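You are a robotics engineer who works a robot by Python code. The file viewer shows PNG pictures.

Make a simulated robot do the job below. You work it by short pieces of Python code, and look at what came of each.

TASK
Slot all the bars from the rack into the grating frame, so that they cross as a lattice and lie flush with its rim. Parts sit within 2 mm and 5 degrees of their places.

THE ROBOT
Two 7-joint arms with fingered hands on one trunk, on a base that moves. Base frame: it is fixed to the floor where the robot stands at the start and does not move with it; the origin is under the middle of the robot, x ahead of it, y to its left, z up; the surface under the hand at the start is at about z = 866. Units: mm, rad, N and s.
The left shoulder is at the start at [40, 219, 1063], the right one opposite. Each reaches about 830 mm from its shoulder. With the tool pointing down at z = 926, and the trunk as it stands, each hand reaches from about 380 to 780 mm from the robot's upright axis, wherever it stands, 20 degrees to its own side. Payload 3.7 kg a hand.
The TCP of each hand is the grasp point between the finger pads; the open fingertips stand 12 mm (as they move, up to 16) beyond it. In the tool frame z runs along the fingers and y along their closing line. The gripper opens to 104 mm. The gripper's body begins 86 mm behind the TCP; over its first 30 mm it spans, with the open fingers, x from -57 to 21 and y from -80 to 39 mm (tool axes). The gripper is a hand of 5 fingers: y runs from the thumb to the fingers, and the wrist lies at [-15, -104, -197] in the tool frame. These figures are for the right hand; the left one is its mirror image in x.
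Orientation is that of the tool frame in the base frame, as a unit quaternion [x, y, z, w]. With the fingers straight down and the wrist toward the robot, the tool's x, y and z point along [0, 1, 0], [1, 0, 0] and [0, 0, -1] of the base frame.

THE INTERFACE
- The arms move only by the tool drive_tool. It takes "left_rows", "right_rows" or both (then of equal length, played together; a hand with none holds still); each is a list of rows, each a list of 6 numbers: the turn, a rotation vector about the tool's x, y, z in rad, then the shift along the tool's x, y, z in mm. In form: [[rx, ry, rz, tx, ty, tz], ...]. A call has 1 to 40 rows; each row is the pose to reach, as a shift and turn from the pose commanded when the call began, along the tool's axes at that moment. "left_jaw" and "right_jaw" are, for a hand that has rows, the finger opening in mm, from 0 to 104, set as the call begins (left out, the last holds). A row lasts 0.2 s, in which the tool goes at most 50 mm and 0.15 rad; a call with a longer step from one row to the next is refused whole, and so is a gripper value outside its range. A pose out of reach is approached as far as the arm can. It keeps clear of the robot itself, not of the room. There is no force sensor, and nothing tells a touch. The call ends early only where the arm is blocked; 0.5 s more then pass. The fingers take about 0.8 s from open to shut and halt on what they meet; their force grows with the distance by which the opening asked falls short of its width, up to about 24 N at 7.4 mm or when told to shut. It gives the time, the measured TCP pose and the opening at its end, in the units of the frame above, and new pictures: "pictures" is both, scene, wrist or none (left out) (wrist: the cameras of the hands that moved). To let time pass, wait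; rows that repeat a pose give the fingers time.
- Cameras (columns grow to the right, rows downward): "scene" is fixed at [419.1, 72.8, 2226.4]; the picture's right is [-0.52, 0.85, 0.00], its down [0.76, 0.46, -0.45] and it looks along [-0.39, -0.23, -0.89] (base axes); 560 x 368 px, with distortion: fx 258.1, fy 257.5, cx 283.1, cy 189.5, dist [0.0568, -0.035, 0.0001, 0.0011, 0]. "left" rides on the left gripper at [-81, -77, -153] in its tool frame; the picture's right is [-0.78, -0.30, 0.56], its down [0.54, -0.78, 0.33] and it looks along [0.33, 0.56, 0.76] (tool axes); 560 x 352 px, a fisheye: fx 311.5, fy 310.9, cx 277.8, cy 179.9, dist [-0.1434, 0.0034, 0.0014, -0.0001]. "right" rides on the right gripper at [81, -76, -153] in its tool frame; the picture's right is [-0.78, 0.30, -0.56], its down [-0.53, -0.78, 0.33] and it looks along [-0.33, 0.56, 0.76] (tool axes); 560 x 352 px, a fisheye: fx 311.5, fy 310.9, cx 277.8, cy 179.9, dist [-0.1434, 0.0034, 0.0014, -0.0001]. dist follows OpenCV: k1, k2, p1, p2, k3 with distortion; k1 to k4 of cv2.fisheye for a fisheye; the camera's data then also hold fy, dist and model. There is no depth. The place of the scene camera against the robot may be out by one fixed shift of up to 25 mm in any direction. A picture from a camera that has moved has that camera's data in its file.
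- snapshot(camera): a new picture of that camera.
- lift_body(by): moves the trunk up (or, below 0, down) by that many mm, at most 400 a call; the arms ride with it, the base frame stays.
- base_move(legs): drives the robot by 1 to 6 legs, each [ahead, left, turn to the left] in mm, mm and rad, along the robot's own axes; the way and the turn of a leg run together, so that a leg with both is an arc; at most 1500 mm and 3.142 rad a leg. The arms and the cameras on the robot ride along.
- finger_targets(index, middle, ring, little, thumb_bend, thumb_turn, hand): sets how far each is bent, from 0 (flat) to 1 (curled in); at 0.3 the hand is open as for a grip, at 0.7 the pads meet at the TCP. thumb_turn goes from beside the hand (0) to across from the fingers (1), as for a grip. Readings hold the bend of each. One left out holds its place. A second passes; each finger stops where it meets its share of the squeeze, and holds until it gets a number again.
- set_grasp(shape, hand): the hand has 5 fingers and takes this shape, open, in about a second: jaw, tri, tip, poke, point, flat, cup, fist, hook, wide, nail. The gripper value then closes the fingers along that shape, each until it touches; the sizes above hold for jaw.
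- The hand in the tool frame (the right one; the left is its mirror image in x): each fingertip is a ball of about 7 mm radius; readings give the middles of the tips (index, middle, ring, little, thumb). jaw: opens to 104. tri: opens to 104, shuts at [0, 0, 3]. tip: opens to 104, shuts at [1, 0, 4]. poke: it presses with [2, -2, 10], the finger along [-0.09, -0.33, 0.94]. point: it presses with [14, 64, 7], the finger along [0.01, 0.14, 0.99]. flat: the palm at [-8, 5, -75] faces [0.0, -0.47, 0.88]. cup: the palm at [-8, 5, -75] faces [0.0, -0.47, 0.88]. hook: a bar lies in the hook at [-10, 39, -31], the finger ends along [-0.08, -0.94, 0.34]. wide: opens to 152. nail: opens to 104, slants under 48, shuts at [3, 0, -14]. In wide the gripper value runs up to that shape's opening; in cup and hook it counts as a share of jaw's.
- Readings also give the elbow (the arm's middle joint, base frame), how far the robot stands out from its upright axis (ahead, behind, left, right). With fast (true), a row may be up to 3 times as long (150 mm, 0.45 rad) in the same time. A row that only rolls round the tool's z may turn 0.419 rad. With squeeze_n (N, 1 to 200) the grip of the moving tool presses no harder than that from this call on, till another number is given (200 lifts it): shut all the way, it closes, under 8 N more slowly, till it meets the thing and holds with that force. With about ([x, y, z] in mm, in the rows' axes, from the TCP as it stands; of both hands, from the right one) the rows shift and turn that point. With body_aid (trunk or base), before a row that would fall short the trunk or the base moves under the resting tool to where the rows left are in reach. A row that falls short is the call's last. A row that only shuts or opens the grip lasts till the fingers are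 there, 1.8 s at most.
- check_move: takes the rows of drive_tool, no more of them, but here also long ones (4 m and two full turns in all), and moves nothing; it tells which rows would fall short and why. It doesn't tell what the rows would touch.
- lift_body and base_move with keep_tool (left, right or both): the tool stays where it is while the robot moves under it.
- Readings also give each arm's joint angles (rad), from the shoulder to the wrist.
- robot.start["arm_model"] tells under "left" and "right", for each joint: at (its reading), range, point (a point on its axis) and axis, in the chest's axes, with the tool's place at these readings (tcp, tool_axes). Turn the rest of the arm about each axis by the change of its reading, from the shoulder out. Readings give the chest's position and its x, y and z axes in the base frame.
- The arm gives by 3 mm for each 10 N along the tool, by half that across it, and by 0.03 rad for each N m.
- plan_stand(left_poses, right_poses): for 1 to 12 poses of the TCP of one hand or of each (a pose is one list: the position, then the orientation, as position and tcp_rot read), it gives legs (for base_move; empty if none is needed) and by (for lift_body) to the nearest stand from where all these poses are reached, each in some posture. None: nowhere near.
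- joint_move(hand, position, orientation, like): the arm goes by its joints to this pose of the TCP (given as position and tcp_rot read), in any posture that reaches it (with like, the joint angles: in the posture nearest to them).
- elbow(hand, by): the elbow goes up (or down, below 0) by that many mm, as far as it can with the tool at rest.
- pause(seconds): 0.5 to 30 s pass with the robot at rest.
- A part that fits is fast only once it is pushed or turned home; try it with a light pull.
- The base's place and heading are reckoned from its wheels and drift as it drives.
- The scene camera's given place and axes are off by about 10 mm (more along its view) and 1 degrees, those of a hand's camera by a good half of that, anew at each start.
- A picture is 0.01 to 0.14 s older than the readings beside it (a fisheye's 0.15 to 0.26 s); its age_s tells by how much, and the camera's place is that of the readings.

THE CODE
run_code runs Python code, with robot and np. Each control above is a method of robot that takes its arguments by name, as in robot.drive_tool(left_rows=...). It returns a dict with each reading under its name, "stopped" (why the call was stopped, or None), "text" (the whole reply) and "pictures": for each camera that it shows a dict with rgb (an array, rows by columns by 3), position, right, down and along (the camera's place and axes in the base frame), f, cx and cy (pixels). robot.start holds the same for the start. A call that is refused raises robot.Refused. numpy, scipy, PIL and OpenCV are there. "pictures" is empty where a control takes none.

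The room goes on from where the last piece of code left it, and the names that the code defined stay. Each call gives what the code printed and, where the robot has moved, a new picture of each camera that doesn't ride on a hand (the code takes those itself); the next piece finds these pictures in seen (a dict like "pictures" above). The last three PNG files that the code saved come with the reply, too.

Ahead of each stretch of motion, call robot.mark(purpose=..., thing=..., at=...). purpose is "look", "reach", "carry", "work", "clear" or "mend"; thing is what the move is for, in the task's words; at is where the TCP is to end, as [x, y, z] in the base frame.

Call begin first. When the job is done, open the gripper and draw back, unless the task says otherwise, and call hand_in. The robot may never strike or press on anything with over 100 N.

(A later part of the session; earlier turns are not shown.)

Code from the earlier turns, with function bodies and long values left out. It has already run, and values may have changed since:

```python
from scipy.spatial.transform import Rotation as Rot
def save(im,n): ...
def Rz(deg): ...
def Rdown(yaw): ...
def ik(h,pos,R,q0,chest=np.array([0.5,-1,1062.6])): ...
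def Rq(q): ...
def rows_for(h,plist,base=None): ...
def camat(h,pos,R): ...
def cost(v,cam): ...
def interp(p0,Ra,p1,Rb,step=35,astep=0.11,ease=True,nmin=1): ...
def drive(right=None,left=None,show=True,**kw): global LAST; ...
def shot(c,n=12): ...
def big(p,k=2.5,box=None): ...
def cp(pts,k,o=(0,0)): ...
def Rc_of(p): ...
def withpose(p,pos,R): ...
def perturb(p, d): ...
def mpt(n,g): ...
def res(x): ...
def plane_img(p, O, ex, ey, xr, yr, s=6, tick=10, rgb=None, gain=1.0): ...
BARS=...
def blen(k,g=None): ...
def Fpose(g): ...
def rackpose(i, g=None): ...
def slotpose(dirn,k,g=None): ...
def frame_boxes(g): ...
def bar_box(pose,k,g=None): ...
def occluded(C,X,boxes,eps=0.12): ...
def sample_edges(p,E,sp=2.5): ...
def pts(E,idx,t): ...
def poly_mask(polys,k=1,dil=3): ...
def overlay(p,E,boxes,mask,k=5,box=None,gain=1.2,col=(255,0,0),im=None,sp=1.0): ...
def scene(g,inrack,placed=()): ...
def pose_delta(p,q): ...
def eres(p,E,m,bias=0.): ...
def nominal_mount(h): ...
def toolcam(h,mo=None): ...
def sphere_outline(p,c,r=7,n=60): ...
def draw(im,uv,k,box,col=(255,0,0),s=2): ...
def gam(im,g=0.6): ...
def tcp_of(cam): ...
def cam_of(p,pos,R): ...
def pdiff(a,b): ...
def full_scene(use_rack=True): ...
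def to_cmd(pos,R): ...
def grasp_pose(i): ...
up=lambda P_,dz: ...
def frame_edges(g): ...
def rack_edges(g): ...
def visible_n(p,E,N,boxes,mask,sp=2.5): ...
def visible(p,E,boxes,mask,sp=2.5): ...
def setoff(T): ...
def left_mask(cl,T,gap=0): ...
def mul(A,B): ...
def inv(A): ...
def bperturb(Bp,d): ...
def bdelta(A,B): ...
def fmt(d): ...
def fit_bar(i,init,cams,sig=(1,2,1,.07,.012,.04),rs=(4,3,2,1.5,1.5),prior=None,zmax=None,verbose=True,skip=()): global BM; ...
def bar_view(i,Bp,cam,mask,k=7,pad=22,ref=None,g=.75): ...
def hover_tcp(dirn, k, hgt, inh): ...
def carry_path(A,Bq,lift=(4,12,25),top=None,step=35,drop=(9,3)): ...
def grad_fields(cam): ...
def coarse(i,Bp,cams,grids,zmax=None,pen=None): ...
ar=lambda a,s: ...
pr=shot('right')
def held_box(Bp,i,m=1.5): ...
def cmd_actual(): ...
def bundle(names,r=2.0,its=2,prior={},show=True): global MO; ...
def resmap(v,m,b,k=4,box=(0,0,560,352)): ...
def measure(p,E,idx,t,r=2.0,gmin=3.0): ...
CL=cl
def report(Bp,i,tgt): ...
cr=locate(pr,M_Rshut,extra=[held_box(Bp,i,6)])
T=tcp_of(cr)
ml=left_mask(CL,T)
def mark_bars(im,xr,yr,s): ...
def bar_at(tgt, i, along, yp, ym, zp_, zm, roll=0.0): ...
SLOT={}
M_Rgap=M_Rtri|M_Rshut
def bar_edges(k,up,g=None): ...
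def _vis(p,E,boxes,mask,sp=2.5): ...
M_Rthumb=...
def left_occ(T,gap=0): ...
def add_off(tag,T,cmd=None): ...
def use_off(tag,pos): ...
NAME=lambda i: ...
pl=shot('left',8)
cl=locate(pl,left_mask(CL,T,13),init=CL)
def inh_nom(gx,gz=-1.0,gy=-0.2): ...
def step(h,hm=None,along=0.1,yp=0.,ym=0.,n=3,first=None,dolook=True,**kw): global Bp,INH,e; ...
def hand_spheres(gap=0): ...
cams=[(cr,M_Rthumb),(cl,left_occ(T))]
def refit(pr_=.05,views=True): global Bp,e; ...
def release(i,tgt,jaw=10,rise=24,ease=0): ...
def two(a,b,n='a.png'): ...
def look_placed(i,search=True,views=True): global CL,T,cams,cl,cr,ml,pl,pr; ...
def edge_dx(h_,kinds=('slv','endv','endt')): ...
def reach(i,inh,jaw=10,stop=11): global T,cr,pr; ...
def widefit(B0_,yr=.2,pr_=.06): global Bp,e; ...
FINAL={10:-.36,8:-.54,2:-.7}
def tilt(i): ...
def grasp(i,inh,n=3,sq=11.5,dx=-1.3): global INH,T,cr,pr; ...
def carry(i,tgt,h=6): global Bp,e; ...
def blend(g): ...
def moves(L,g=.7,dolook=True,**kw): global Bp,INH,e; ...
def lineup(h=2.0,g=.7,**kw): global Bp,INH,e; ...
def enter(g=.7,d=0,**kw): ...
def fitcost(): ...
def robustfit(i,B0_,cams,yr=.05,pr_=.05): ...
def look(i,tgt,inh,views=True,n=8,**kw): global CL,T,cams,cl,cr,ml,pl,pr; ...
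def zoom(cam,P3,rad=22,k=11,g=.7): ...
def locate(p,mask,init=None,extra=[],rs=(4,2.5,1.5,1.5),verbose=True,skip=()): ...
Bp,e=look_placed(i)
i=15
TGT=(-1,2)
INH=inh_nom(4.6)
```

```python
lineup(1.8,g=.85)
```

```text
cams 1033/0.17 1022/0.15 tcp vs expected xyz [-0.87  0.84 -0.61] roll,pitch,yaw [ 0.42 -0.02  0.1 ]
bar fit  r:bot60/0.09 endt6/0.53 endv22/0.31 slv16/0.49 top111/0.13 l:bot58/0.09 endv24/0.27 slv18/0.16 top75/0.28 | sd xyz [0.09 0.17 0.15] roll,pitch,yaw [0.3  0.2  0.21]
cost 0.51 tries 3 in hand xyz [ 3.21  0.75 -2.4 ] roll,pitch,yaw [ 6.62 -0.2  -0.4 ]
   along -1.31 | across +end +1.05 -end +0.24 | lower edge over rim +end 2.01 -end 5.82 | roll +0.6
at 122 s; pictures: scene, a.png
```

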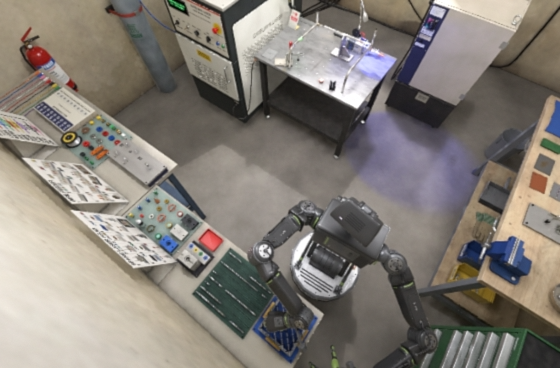

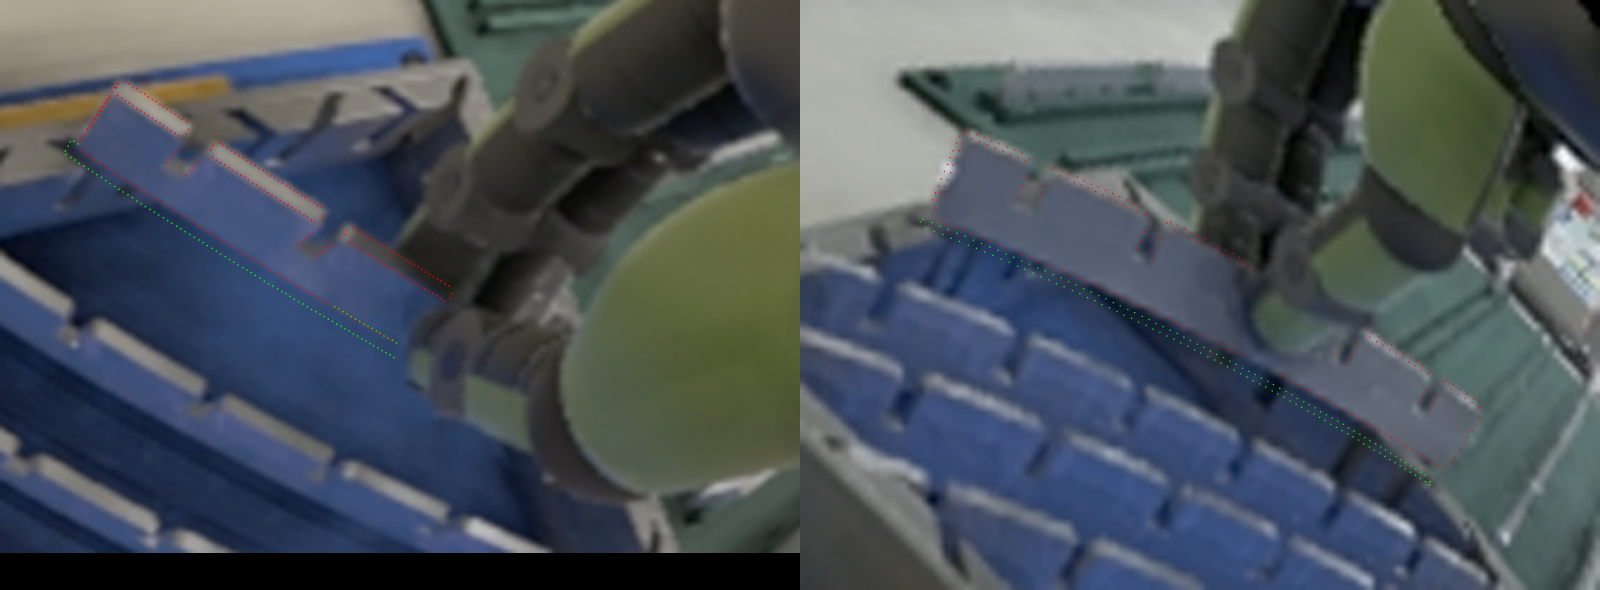

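```python
enter(g=.65)
```

```text
cams 1047/0.19 1013/0.15 tcp vs expected xyz [-0.47  0.83 -1.03] roll,pitch,yaw [-0.52 -0.59  0.17]
bar fit  r:bot60/0.13 endt5/0.49 endv20/0.43 slv16/0.83 top113/0.13 l:bot57/0.09 endv22/0.29 slv18/0.18 top72/0.26 | sd xyz [0.11 0.18 0.16] roll,pitch,yaw [0.3  0.22 0.23]
cost 0.52 tries 3 in hand xyz [ 3.5   0.62 -2.7 ] roll,pitch,yaw [ 7.25 -1.11 -0.32]
   along -0.37 | across +end +0.94 -end +0.05 | lower edge over rim +end -3.66 -end 0.10 | roll +0.1
at 123 s; pictures: scene, a.png
```

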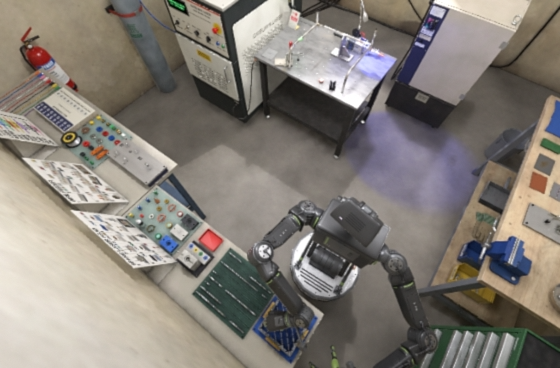

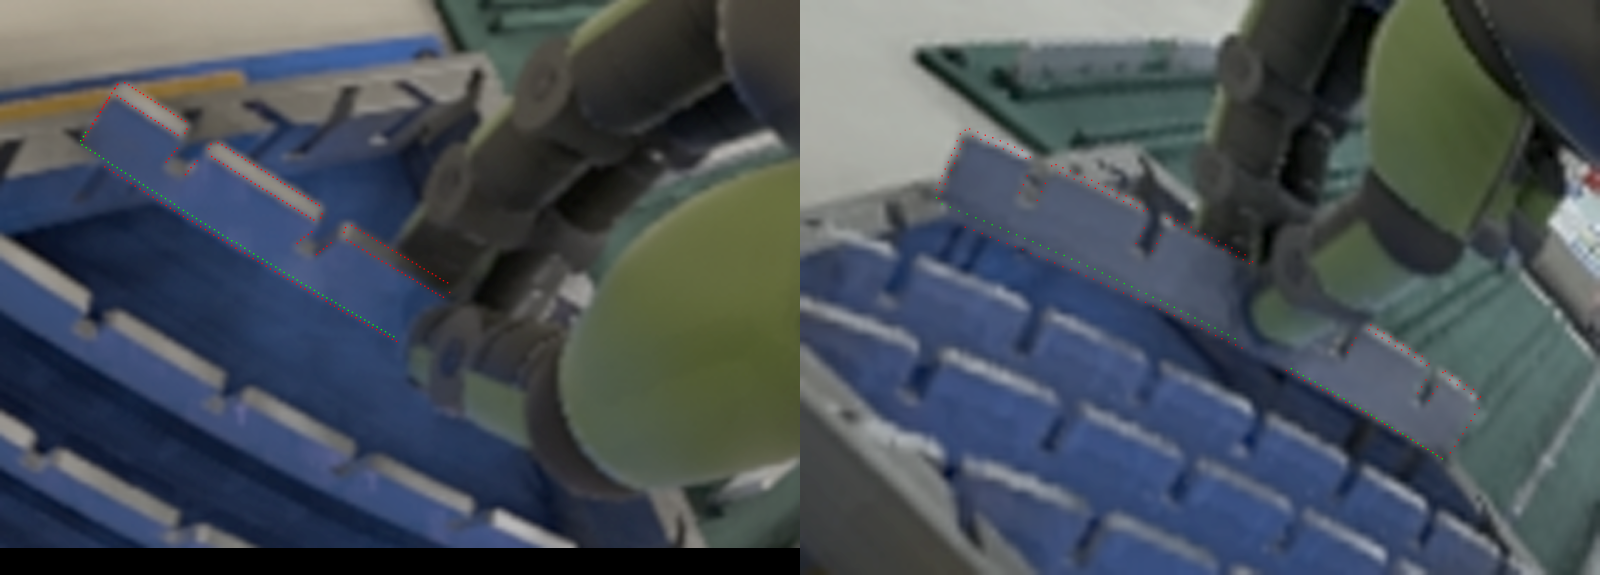

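```python
moves([(.2,.3,-.3,-3.7,-.1),(.5,.2,-.5,-3.8,-1),(.5,.2,-.4,-4,-2.4),(.3,.2,-.2,-4.2,-3.6)],g=.8,wide=True)
```

```text
cams 1036/0.19 1013/0.15 tcp vs expected xyz [ 0.15 -0.54  0.69] roll,pitch,yaw [-0.13 -0.1  -0.33]
bar fit  r:bot59/0.11 endt5/0.52 endv19/0.16 slv16/0.65 top116/0.12 l:bot57/0.10 endv19/0.30 slv17/0.15 top75/0.27 | sd xyz [0.1  0.18 0.16] roll,pitch,yaw [0.28 0.22 0.23]
cost 0.45 tries 1 in hand xyz [ 3.26  0.49 -2.66] roll,pitch,yaw [ 6.08 -0.1   0.38]
   along +0.55 | across +end +0.43 -end -0.72 | lower edge over rim +end -3.95 -end -5.48 | roll -1.3
at 124 s; pictures: scene, a.png
```

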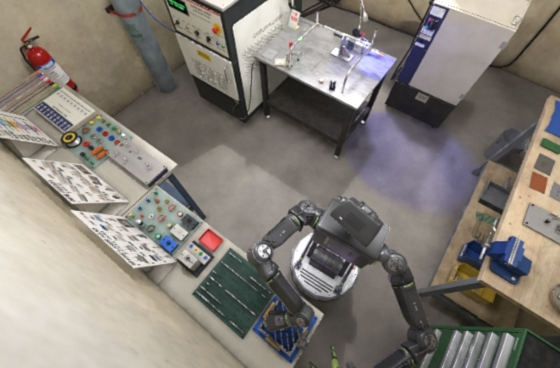

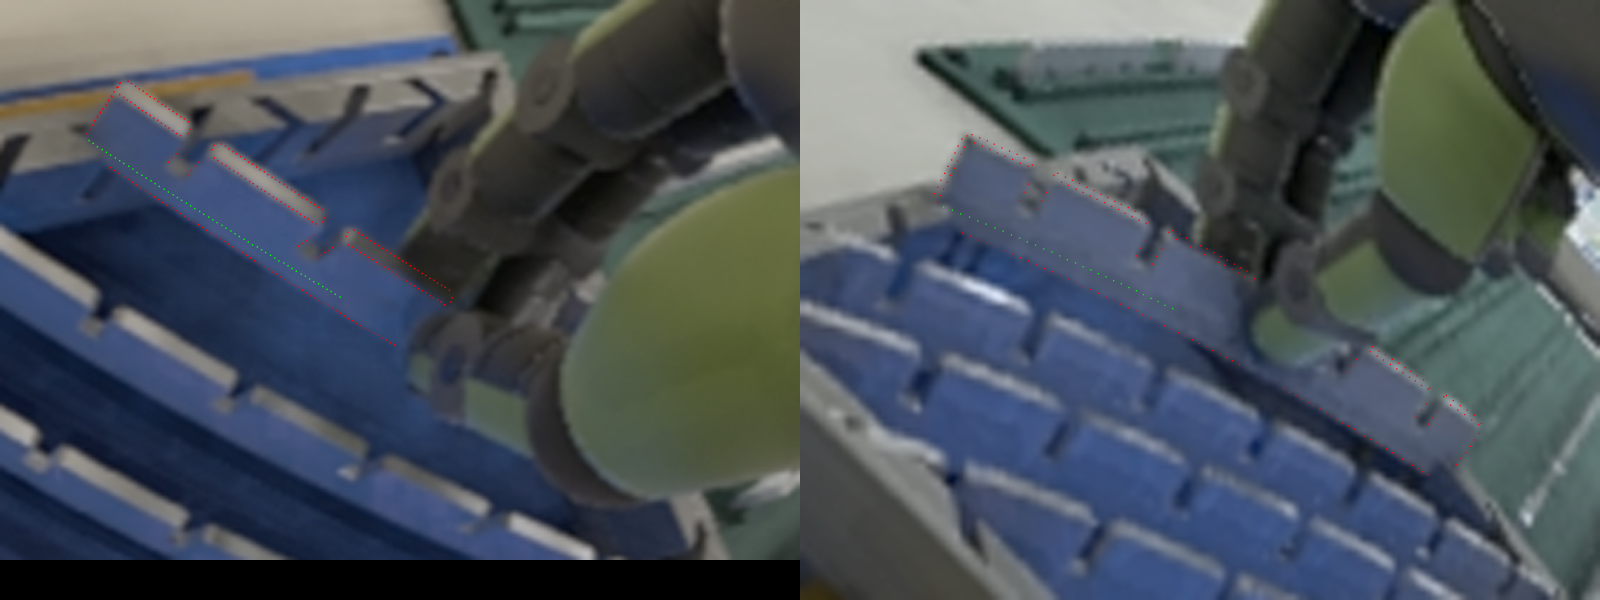

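```python
step(-18,n=3,along=0,dolook=False); release(i,TGT); Bp,e=look_placed(i); FINAL[i]=e[0]
```

```text
[[9.3, 11.8, 4.4], [-8.6, 11.2, 3.9]] [0.1, -11.8, 3.1]
cams 1173/0.18 1112/0.14 tcp vs expected xyz [-1.06  0.03  0.81] roll,pitch,yaw [0.12 0.48 0.39]
bar fit  r:bot65/0.09 endt7/0.37 slv18/0.44 top108/0.18 l:slv25/0.31 top90/0.38 | sd xyz [0.2  0.17 0.21] roll,pitch,yaw [0.28 0.31 0.23]
   along +0.10 | across +end -0.22 -end -1.30 | lower edge over rim +end -18.34 -end -17.94 | roll -0.7
at 127 s; pictures: scene, b.png
```

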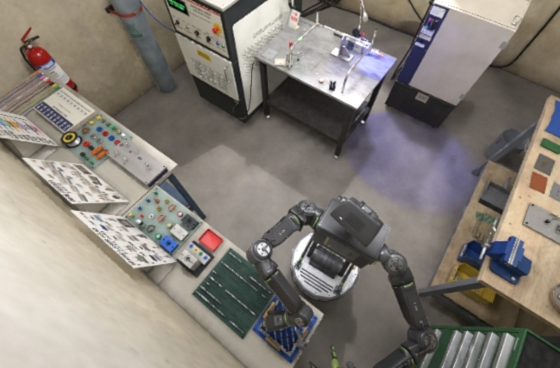

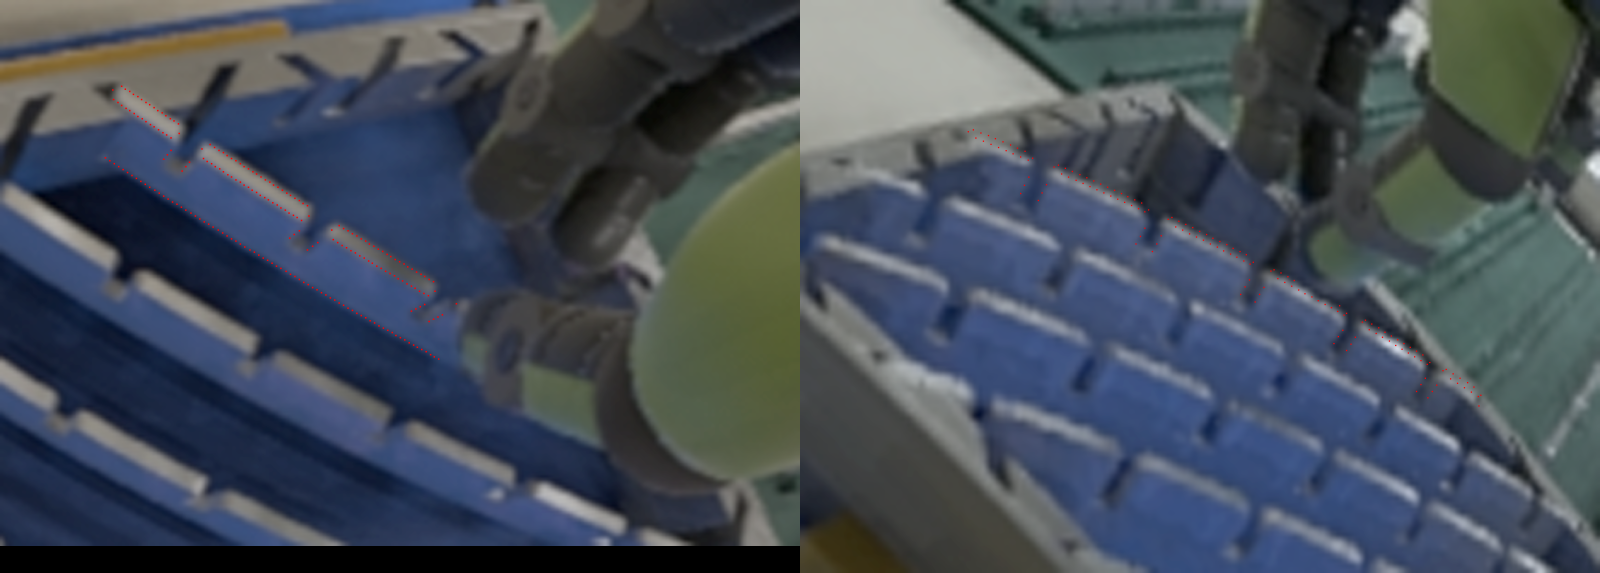

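```python
Bp,e=look_placed(i,search=False); FINAL[i]=e[0]
```

```text
cams 1173/0.18 1114/0.14 tcp vs expected xyz [-1.05  0.03  0.81] roll,pitch,yaw [0.12 0.48 0.39]
bar fit  r:bot65/0.09 endt6/0.19 slv18/0.53 top96/0.15 l:slv25/0.44 top88/0.21 | sd xyz [0.19 0.16 0.17] roll,pitch,yaw [0.28 0.27 0.23]
   along -0.25 | across +end +0.85 -end -0.24 | lower edge over rim +end -20.38 -end -20.10 | roll -0.5
at 127 s; pictures: b.png
```

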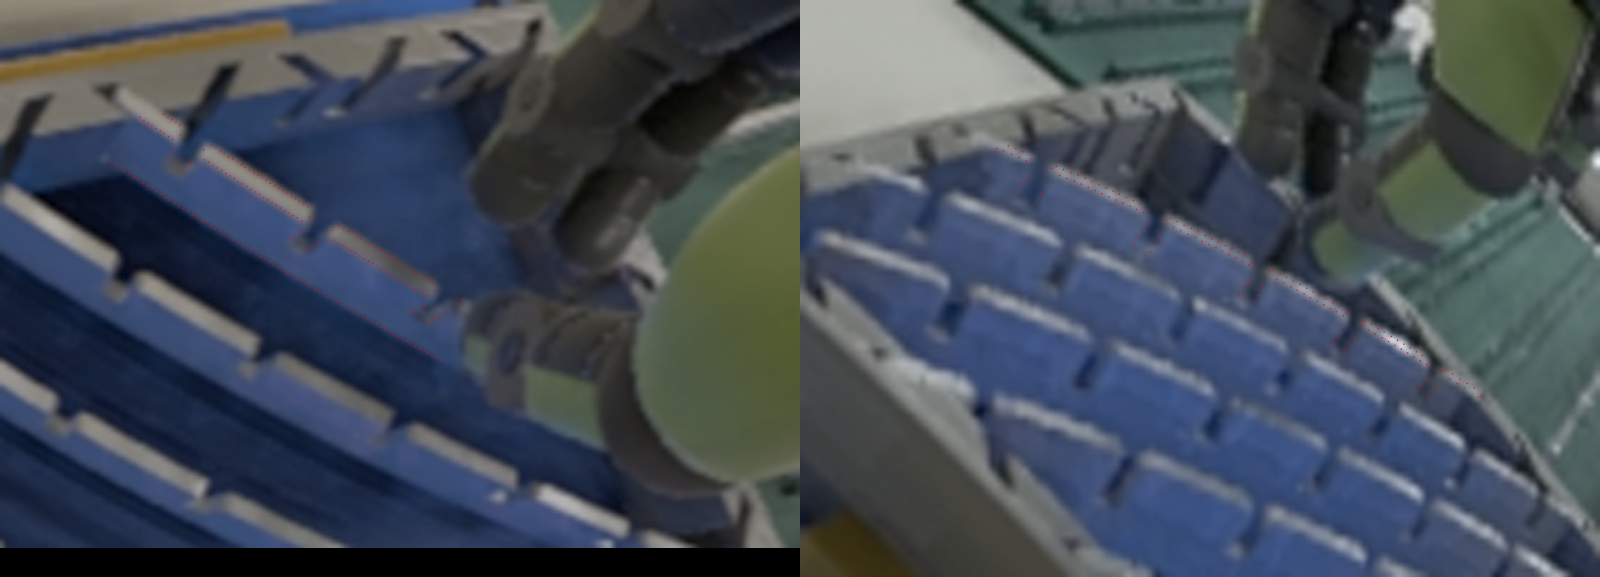

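```python
def look_placed(i,views=True,shoot=True):
    global CL,pr,pl,cr,cl,ml,T,cams
    tgt=SLOT[i]
    if shoot:
        pr=shot('right',8);pl=shot('left',8)
        cr=locate(pr,M_Rgap,verbose=False); T=tcp_of(cr); ml=left_mask(CL,T,10); cl=locate(pl,ml,init=CL,rs=(2.5,1.5,1.5),verbose=False); CL=cl
        print(f"cams {cr['fit'][0]}/{cr['fit'][1]:.2f} {cl['fit'][0]}/{cl['fit'][1]:.2f}",'tcp vs expected',fmt(bdelta(cmd_actual(),T)))
    cams=[(cr,M_Rgap),(cl,left_occ(T,10))]; B0=slotpose(*tgt); L=blen(BARS[i][2])/2
    Bc,d=coarse(i,up(B0,.3),cams,[ar(1,.5),ar(.5,.5),np.arange(-18,1,.5),[0],ar(min(.15,9/L),.6/L),[0]],zmax=2)
    out=[]
    for Bi in (B0,Bc):
        Bq=fit_bar(i,Bi,cams,sig=(1,1,2,.03,.05,.02),rs=(1.5,1.5,1.5),verbose=False); c=fitcost(); n=sum(m['w'].sum() for m in BM)
        print('cost %.2f w %.0f'%(c,n),end=''); report(Bq,i,tgt); out.append((c,Bq))
    Bp=fit_bar(i,min(out,key=lambda a:a[0])[1],cams,sig=(1,1,2,.03,.05,.02),rs=(1.5,))
    e=report(Bp,i,tgt)
    if views: two(bar_view(i,Bp,*cams[0]),bar_view(i,Bp,*cams[1]),'b.png')
    return Bp,e
i=7; TGT=(-1,3); INH=inh_nom(3.8); print(BARS[i],NAME(i))
reach(i,INH); grasp(i,INH,dx=-.6); carry(i,TGT,h=5)
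```

```text
(3, -1, 3, 1) 83 mm notch-up bar
cam 769/0.09 tcp vs aim xyz [ 0.31 -0.78  0.04] roll,pitch,yaw [-0.23  0.22 -0.19] [2.047, 1.384, -2.049, 1.738, -1.84, 0.881, -2.604]
cam 713/0.09 tcp vs aim xyz [0.46 0.15 0.99] roll,pitch,yaw [ 0.34 -0.14  0.27] [[8.7, 5.6, 4.1], [-10.1, 6.2, 3.5]] [-0.3, -6.6, 2.9]
vs rack xyz [-0.48  1.41 -0.05] roll,pitch,yaw [0.29 0.02 0.51] | in hand xyz [ 2.86  1.04 -1.93] roll,pitch,yaw [5.15 0.13 0.23]
[[8.7, 5.6, 4.1], [-8.8, 7.3, 2.9]] [-0.8, -6.7, 1.9] [1.976, 0.274, -1.967, 1.583, -1.812, 1.682, -1.058]
cams 1054/0.24 1081/0.14 tcp vs expected xyz [ 0.91 -0.09 -0.12] roll,pitch,yaw [ 0.01  0.33 -0.05]
bar fit  r:bot39/0.13 endt3/0.99 endv22/0.17 slv8/0.64 top70/0.13 l:bot39/0.17 endv22/0.37 slv9/0.58 top42/0.35 | sd xyz [0.12 0.23 0.19] roll,pitch,yaw [0.41 0.41 0.45]
cost 0.59 tries 3 in hand xyz [ 3.01  1.34 -1.9 ] roll,pitch,yaw [ 7.78  1.52 -1.28]
   along +1.34 | across +end -2.37 -end -0.34 | lower edge over rim +end 5.77 -end 5.22 | roll +2.6
at 138 s; pictures: scene, a.png
```

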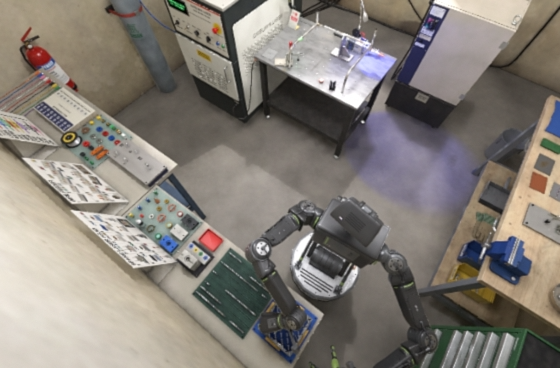

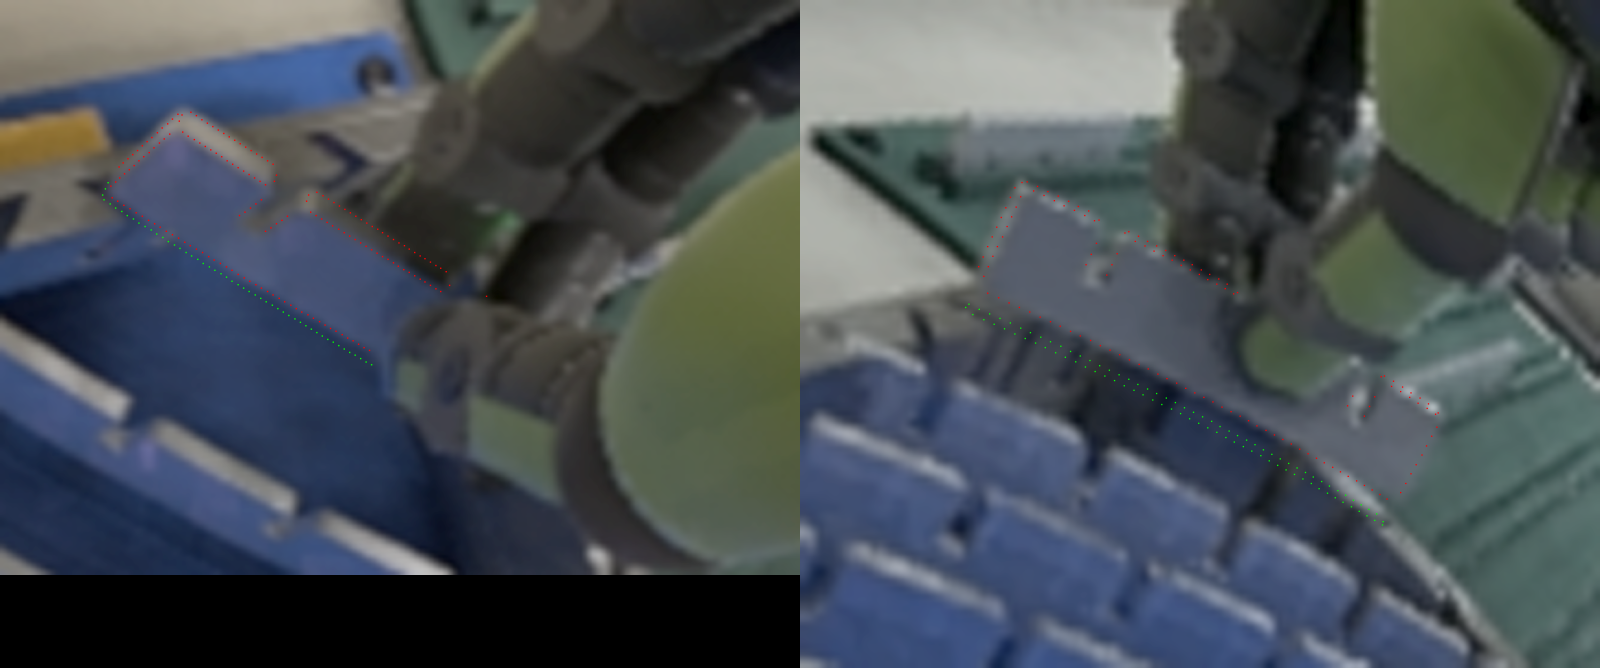

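```python
lineup(1.8,g=.6)
```

```text
cams 1050/0.21 1083/0.15 tcp vs expected xyz [-1.08  0.72 -0.52] roll,pitch,yaw [ 0.64  0.11 -0.24]
bar fit  r:bot40/0.09 endt4/0.82 endv22/0.18 slv8/0.35 top66/0.12 l:bot39/0.17 endv17/0.25 slv8/0.36 top42/0.41 | sd xyz [0.12 0.24 0.21] roll,pitch,yaw [0.4  0.43 0.48]
cost 0.56 tries 3 in hand xyz [ 2.71  1.42 -1.57] roll,pitch,yaw [ 7.56  1.41 -0.32]
   along -1.66 | across +end +1.12 -end +0.07 | lower edge over rim +end 2.19 -end 4.20 | roll +0.4
at 138 s; pictures: scene, a.png
```

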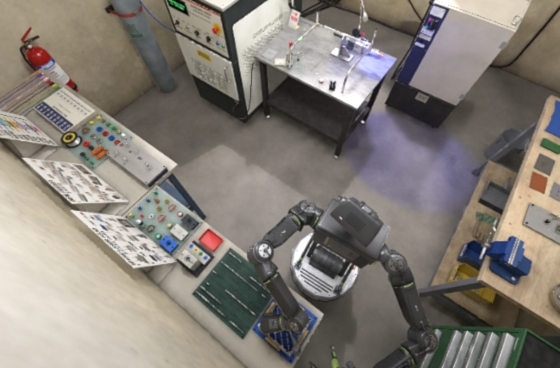

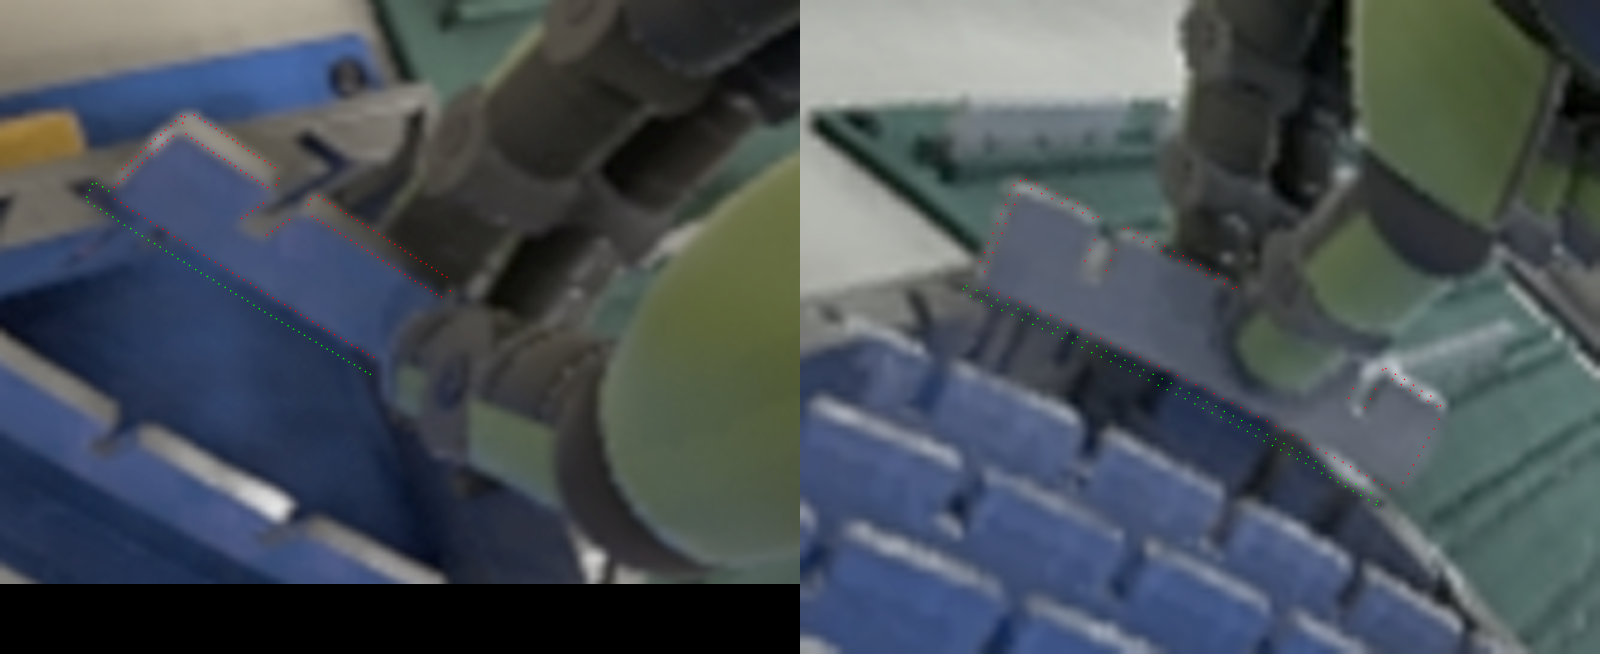

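```python
def enter(g=.9,d=0,yp=0,ym=0,**kw):
    t=tilt(i); moves([(-.6,yp,ym,.8,.8+t),(-.6,yp,ym,-1.,max(t-1,1.4)),(.1,yp,ym,-2.2,1.0),(.6,yp,ym,-2.8,.1),(.55,yp,ym,-3.2,-1.9),(.3,yp,ym,-3.5-d,-3.5-d)],g,wide=True,**kw)
enter(yp=.1,ym=-.3)
```

```text
cams 1032/0.21 1049/0.14 tcp vs expected xyz [ 0.73 -0.52 -0.27] roll,pitch,yaw [-0.39 -0.3   0.32]
bar fit  r:bot35/0.09 endt4/0.75 endv16/0.40 slv8/0.67 top69/0.13 l:bot32/0.11 endv17/0.48 slv7/0.56 top42/0.31 | sd xyz [0.15 0.24 0.23] roll,pitch,yaw [0.41 0.46 0.46]
cost 0.59 tries 3 in hand xyz [ 2.82  0.81 -2.13] roll,pitch,yaw [ 5.86 -1.26  0.08]
   along +0.16 | across +end +0.29 -end -1.49 | lower edge over rim +end -4.91 -end -0.72 | roll -2.1
at 140 s; pictures: scene, a.png
```

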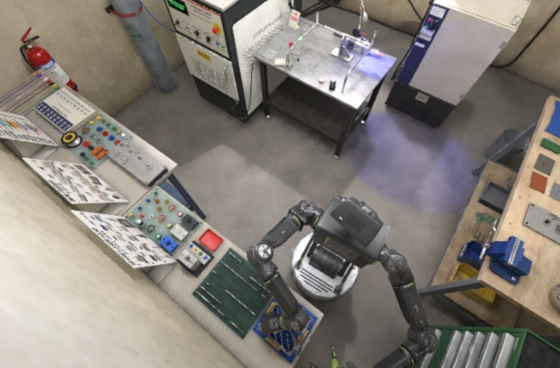

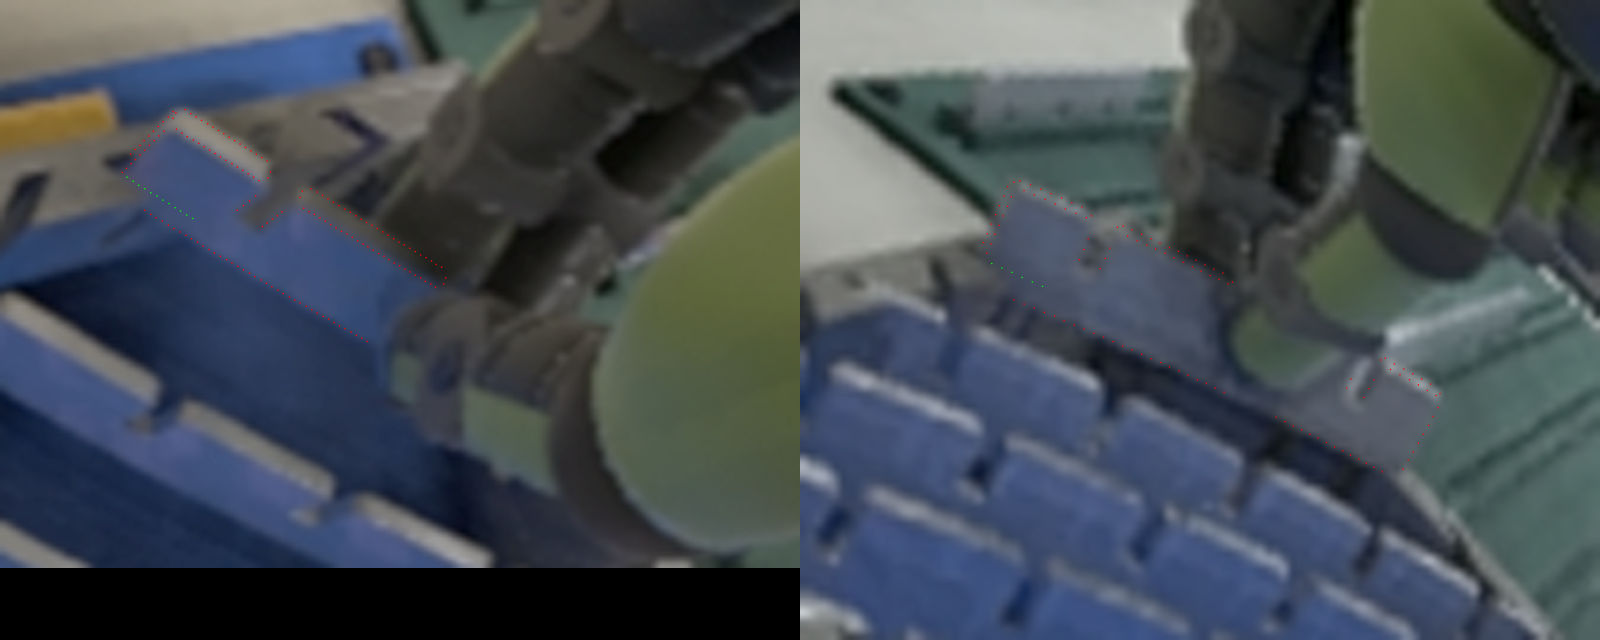

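```python
moves([(.2,.3,-.7,-4.7,-.7),(.3,.3,-.1,-4.6,-1.2),(.3,.3,.2,-4.6,-2.3),(.2,.2,0,-4.8,-3.6)],g=.7,wide=True)
```

```text
cams 1057/0.23 1051/0.15 tcp vs expected xyz [-0.45  0.19 -0.19] roll,pitch,yaw [-0.11 -0.45 -0.24]
bar fit  r:bot35/0.11 endt4/0.30 endv18/0.42 slv8/0.56 top69/0.11 l:bot33/0.04 endv17/0.22 slv8/0.32 top42/0.33 | sd xyz [0.15 0.22 0.2 ] roll,pitch,yaw [0.39 0.4  0.41]
cost 0.54 tries 3 in hand xyz [ 2.8   0.67 -2.19] roll,pitch,yaw [ 6.45 -1.01  0.5 ]
   along -0.33 | across +end +0.20 -end -0.31 | lower edge over rim +end -4.72 -end -3.22 | roll +0.5
at 141 s; pictures: scene, a.png
```

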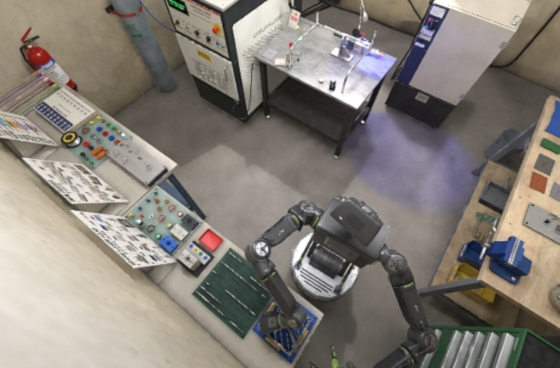

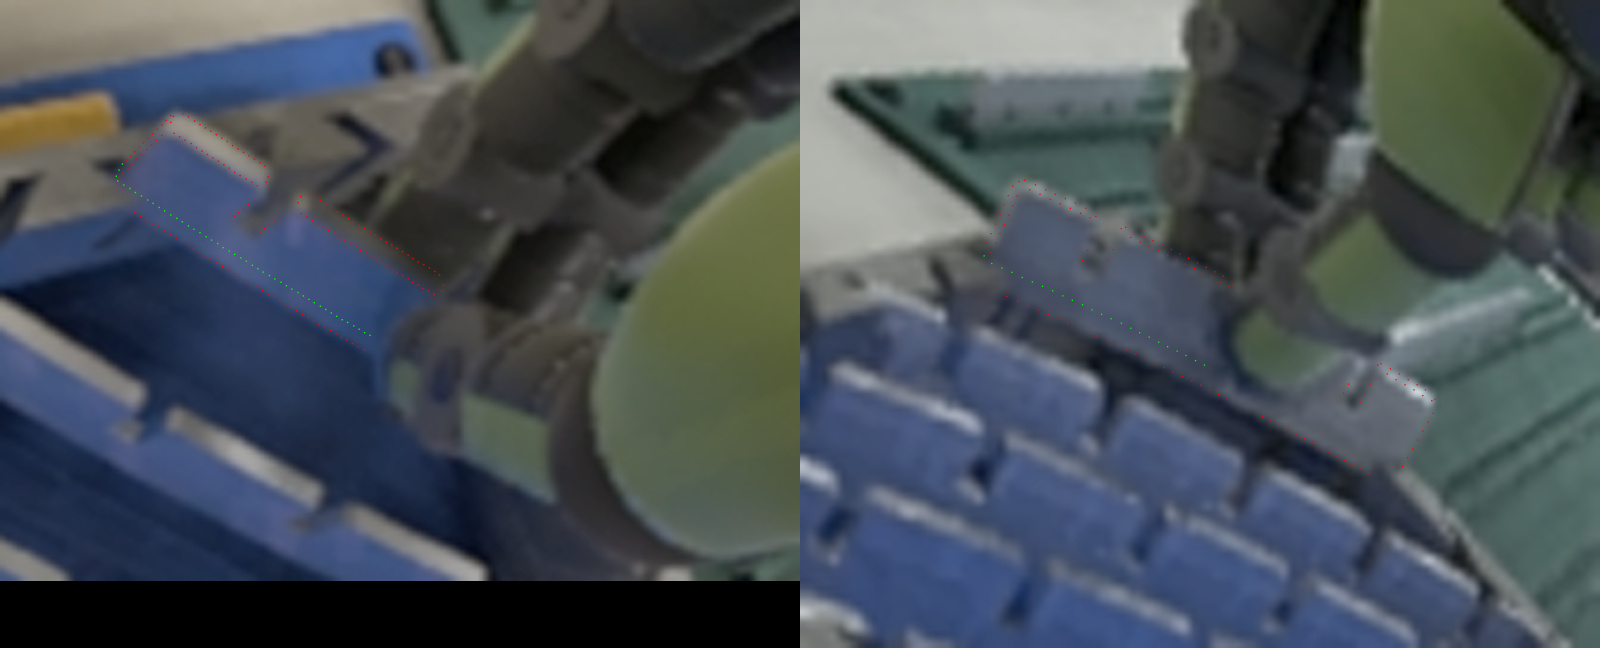

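```python
step(-9,n=2,along=0,dolook=False); release(i,TGT,rise=18); Bp,e=look_placed(i); FINAL[i]=e[0]
```

```text
[[9.0, 11.5, 3.6], [-9.1, 11.3, 3.2]] [-0.4, -13.4, 3.2]
cams 1054/0.23 1131/0.15 tcp vs expected xyz [-0.41 -0.71 -0.66] roll,pitch,yaw [-0.01  0.65  0.56]
cost 0.38 w 137   along -0.48 | across +end +0.75 -end +0.20 | lower edge over rim +end -20.43 -end -20.40 | roll -0.5
cost 0.63 w 141   along -0.86 | across +end +0.66 -end -0.97 | lower edge over rim +end -20.40 -end -17.96 | roll -0.5
bar fit  r:bot41/0.06 endt4/0.35 slv12/0.15 top54/0.15 l:slv12/0.13 top49/0.23 | sd xyz [0.26 0.19 0.23] roll,pitch,yaw [0.38 0.59 0.45]
   along -0.55 | across +end +0.81 -end +0.16 | lower edge over rim +end -20.51 -end -20.37 | roll -0.5
at 144 s; pictures: scene, b.png
```

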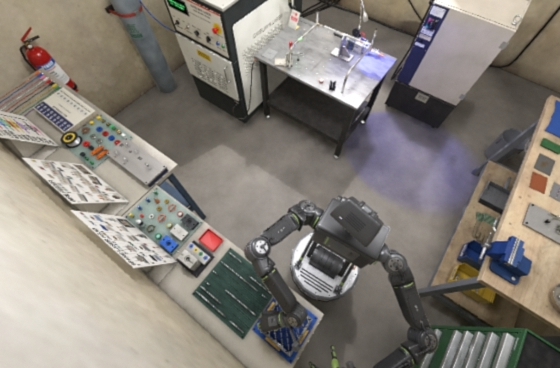

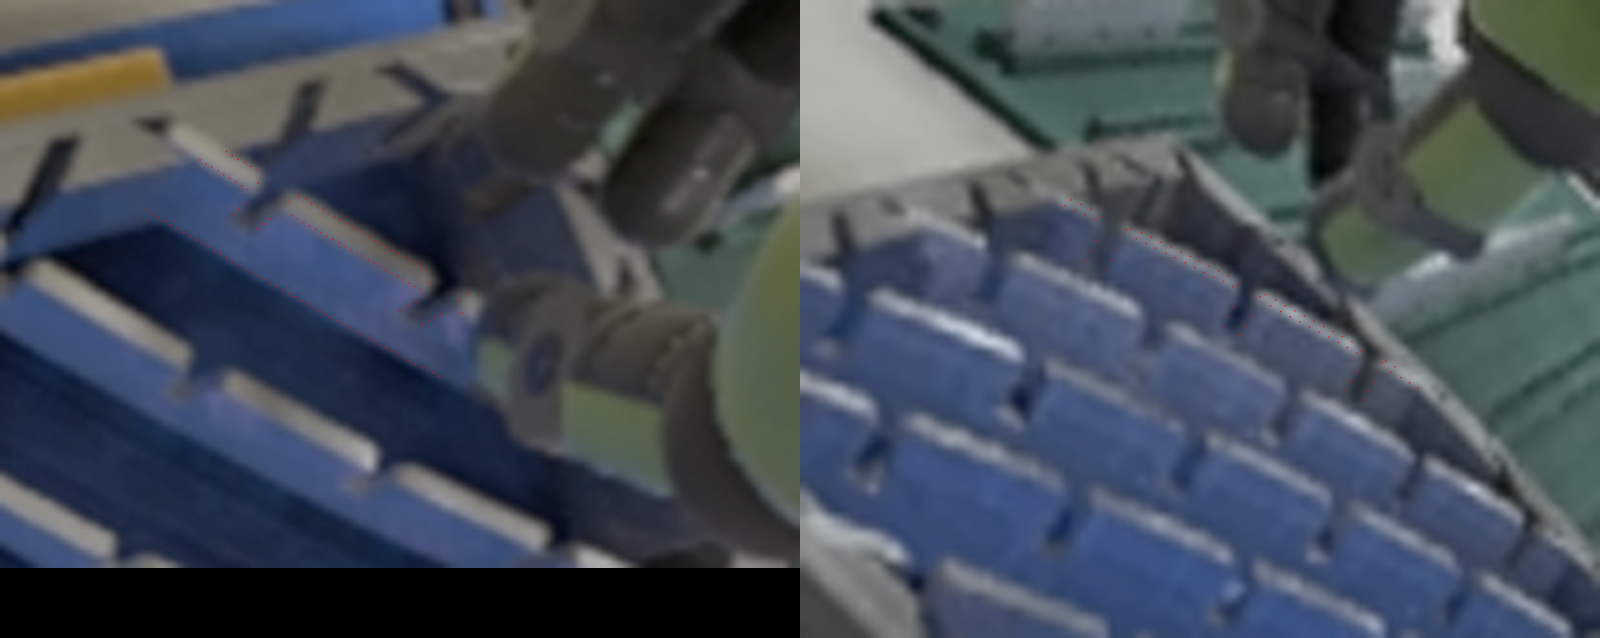

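```python
i=5; TGT=(-1,4); INH=inh_nom(3.0); print(BARS[i],NAME(i))
reach(i,INH); grasp(i,INH,dx=0)
save(bar_view(i,mul(T,INH),cr,M_Rthumb),'c.png')
```

```text
(2, -1, 4, 1) 31 mm notch-up bar
cam 759/0.09 tcp vs aim xyz [1.66 2.14 0.28] roll,pitch,yaw [-0.14  0.43  0.21] [2.08, 1.295, -2.136, 1.55, -1.705, 0.806, -2.73]
cam 741/0.12 tcp vs aim xyz [ 0.08 -0.37 -0.15] roll,pitch,yaw [ 0.02 -0.28  0.08] [[9.0, 5.7, 3.7], [-8.4, 7.0, 3.8]] [0.0, -7.9, 2.5]
vs rack xyz [ 0.06 -1.11  0.03] roll,pitch,yaw [-1.18 -0.01 -0.33] | in hand xyz [ 2.97 -0.94 -0.94] roll,pitch,yaw [ 4.    0.28 -0.41]
at 149 s; pictures: scene, c.png
```

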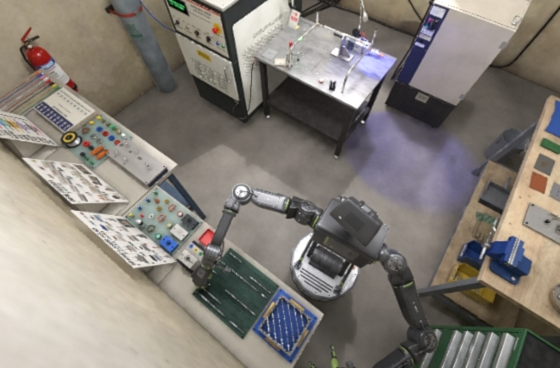

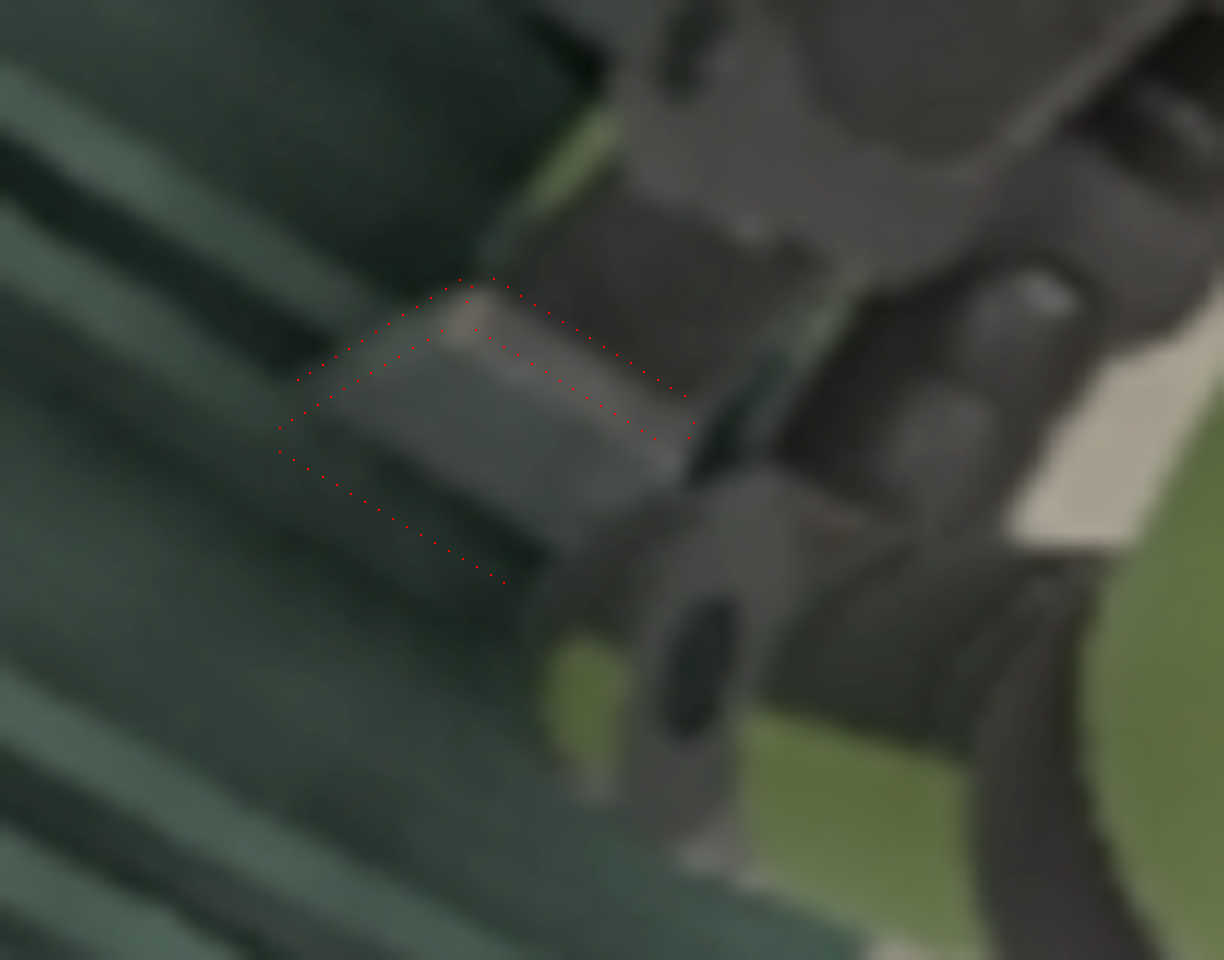

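```python
INH=(np.array([3.0,0.2,-1.5]),INH[1]); carry(i,TGT,h=4.5)
```

```text
[[7.9, 6.0, 3.4], [-8.5, 5.9, 4.1]] [-1.2, -6.9, 2.9] [1.991, 0.302, -2.012, 1.545, -1.812, 1.627, -1.121]
cams 988/0.20 1121/0.15 tcp vs expected xyz [ 0.21 -1.05 -0.95] roll,pitch,yaw [ 0.09  0.13 -0.2 ]
bar fit  r:bot13/0.04 endt1/0.42 endv22/0.07 top26/0.37 l:bot10/0.40 endv15/0.36 top12/0.30 | sd xyz [0.26 0.45 0.42] roll,pitch,yaw [0.82 1.09 1.5 ]
cost 0.63 tries 3 in hand xyz [ 2.34  0.8  -1.11] roll,pitch,yaw [ 4.42 -0.77 -0.78]
   along -0.98 | across +end -0.52 -end -0.00 | lower edge over rim +end 4.85 -end 6.01 | roll -0.7
at 154 s; pictures: scene, a.png
```

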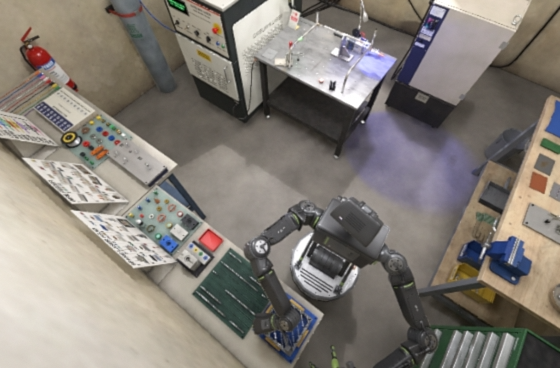

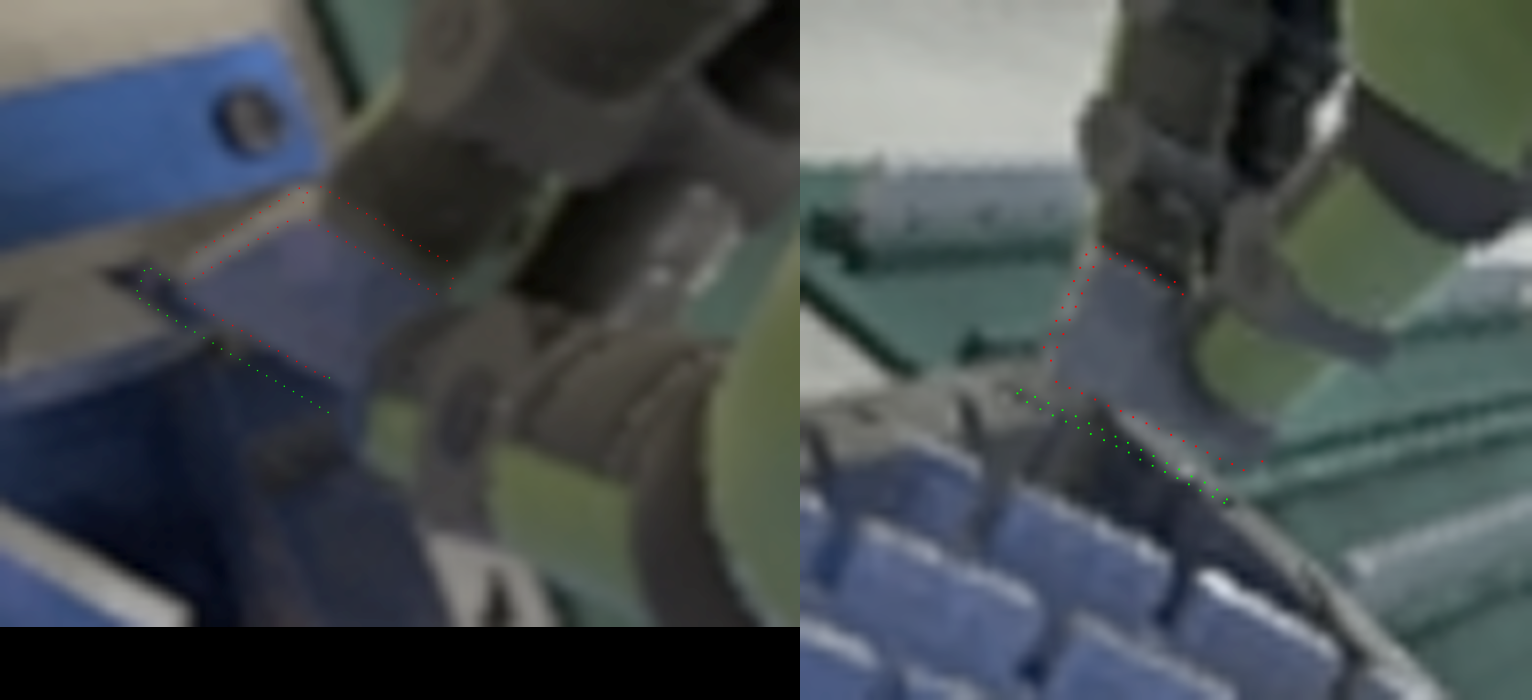

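```python
Bp=mul(T,(np.array([2.45,.66,-1.35]),Rot.from_rotvec(np.radians([4.6,-.4,-.4])).as_matrix())); report(Bp,i,TGT)
moves([(0,0,0,3.2,3.8),(0.2,-.2,-.2,2,2.8),(0.2,-.2,-.2,1.6,2.4)],g=.6,wide=True,n=12)
```

```text
along -0.73 | across +end -0.65 -end -0.33 | lower edge over rim +end 5.18 -end 6.13 | roll -0.5
cams 979/0.20 1119/0.14 tcp vs expected xyz [-1.05  1.05 -1.16] roll,pitch,yaw [-0.16  0.24 -0.04]
bar fit  r:bot14/0.11 endt1/0.57 endv21/0.06 top26/0.42 l:bot13/0.18 endv15/0.30 top11/0.35 | sd xyz [0.24 0.45 0.37] roll,pitch,yaw [0.87 1.02 1.51]
cost 0.65 tries 3 in hand xyz [ 2.26  0.66 -0.82] roll,pitch,yaw [ 3.83 -0.91 -0.23]
   along -1.13 | across +end +1.14 -end +1.06 | lower edge over rim +end 2.28 -end 3.23 | roll -0.9
at 154 s; pictures: scene, a.png
```

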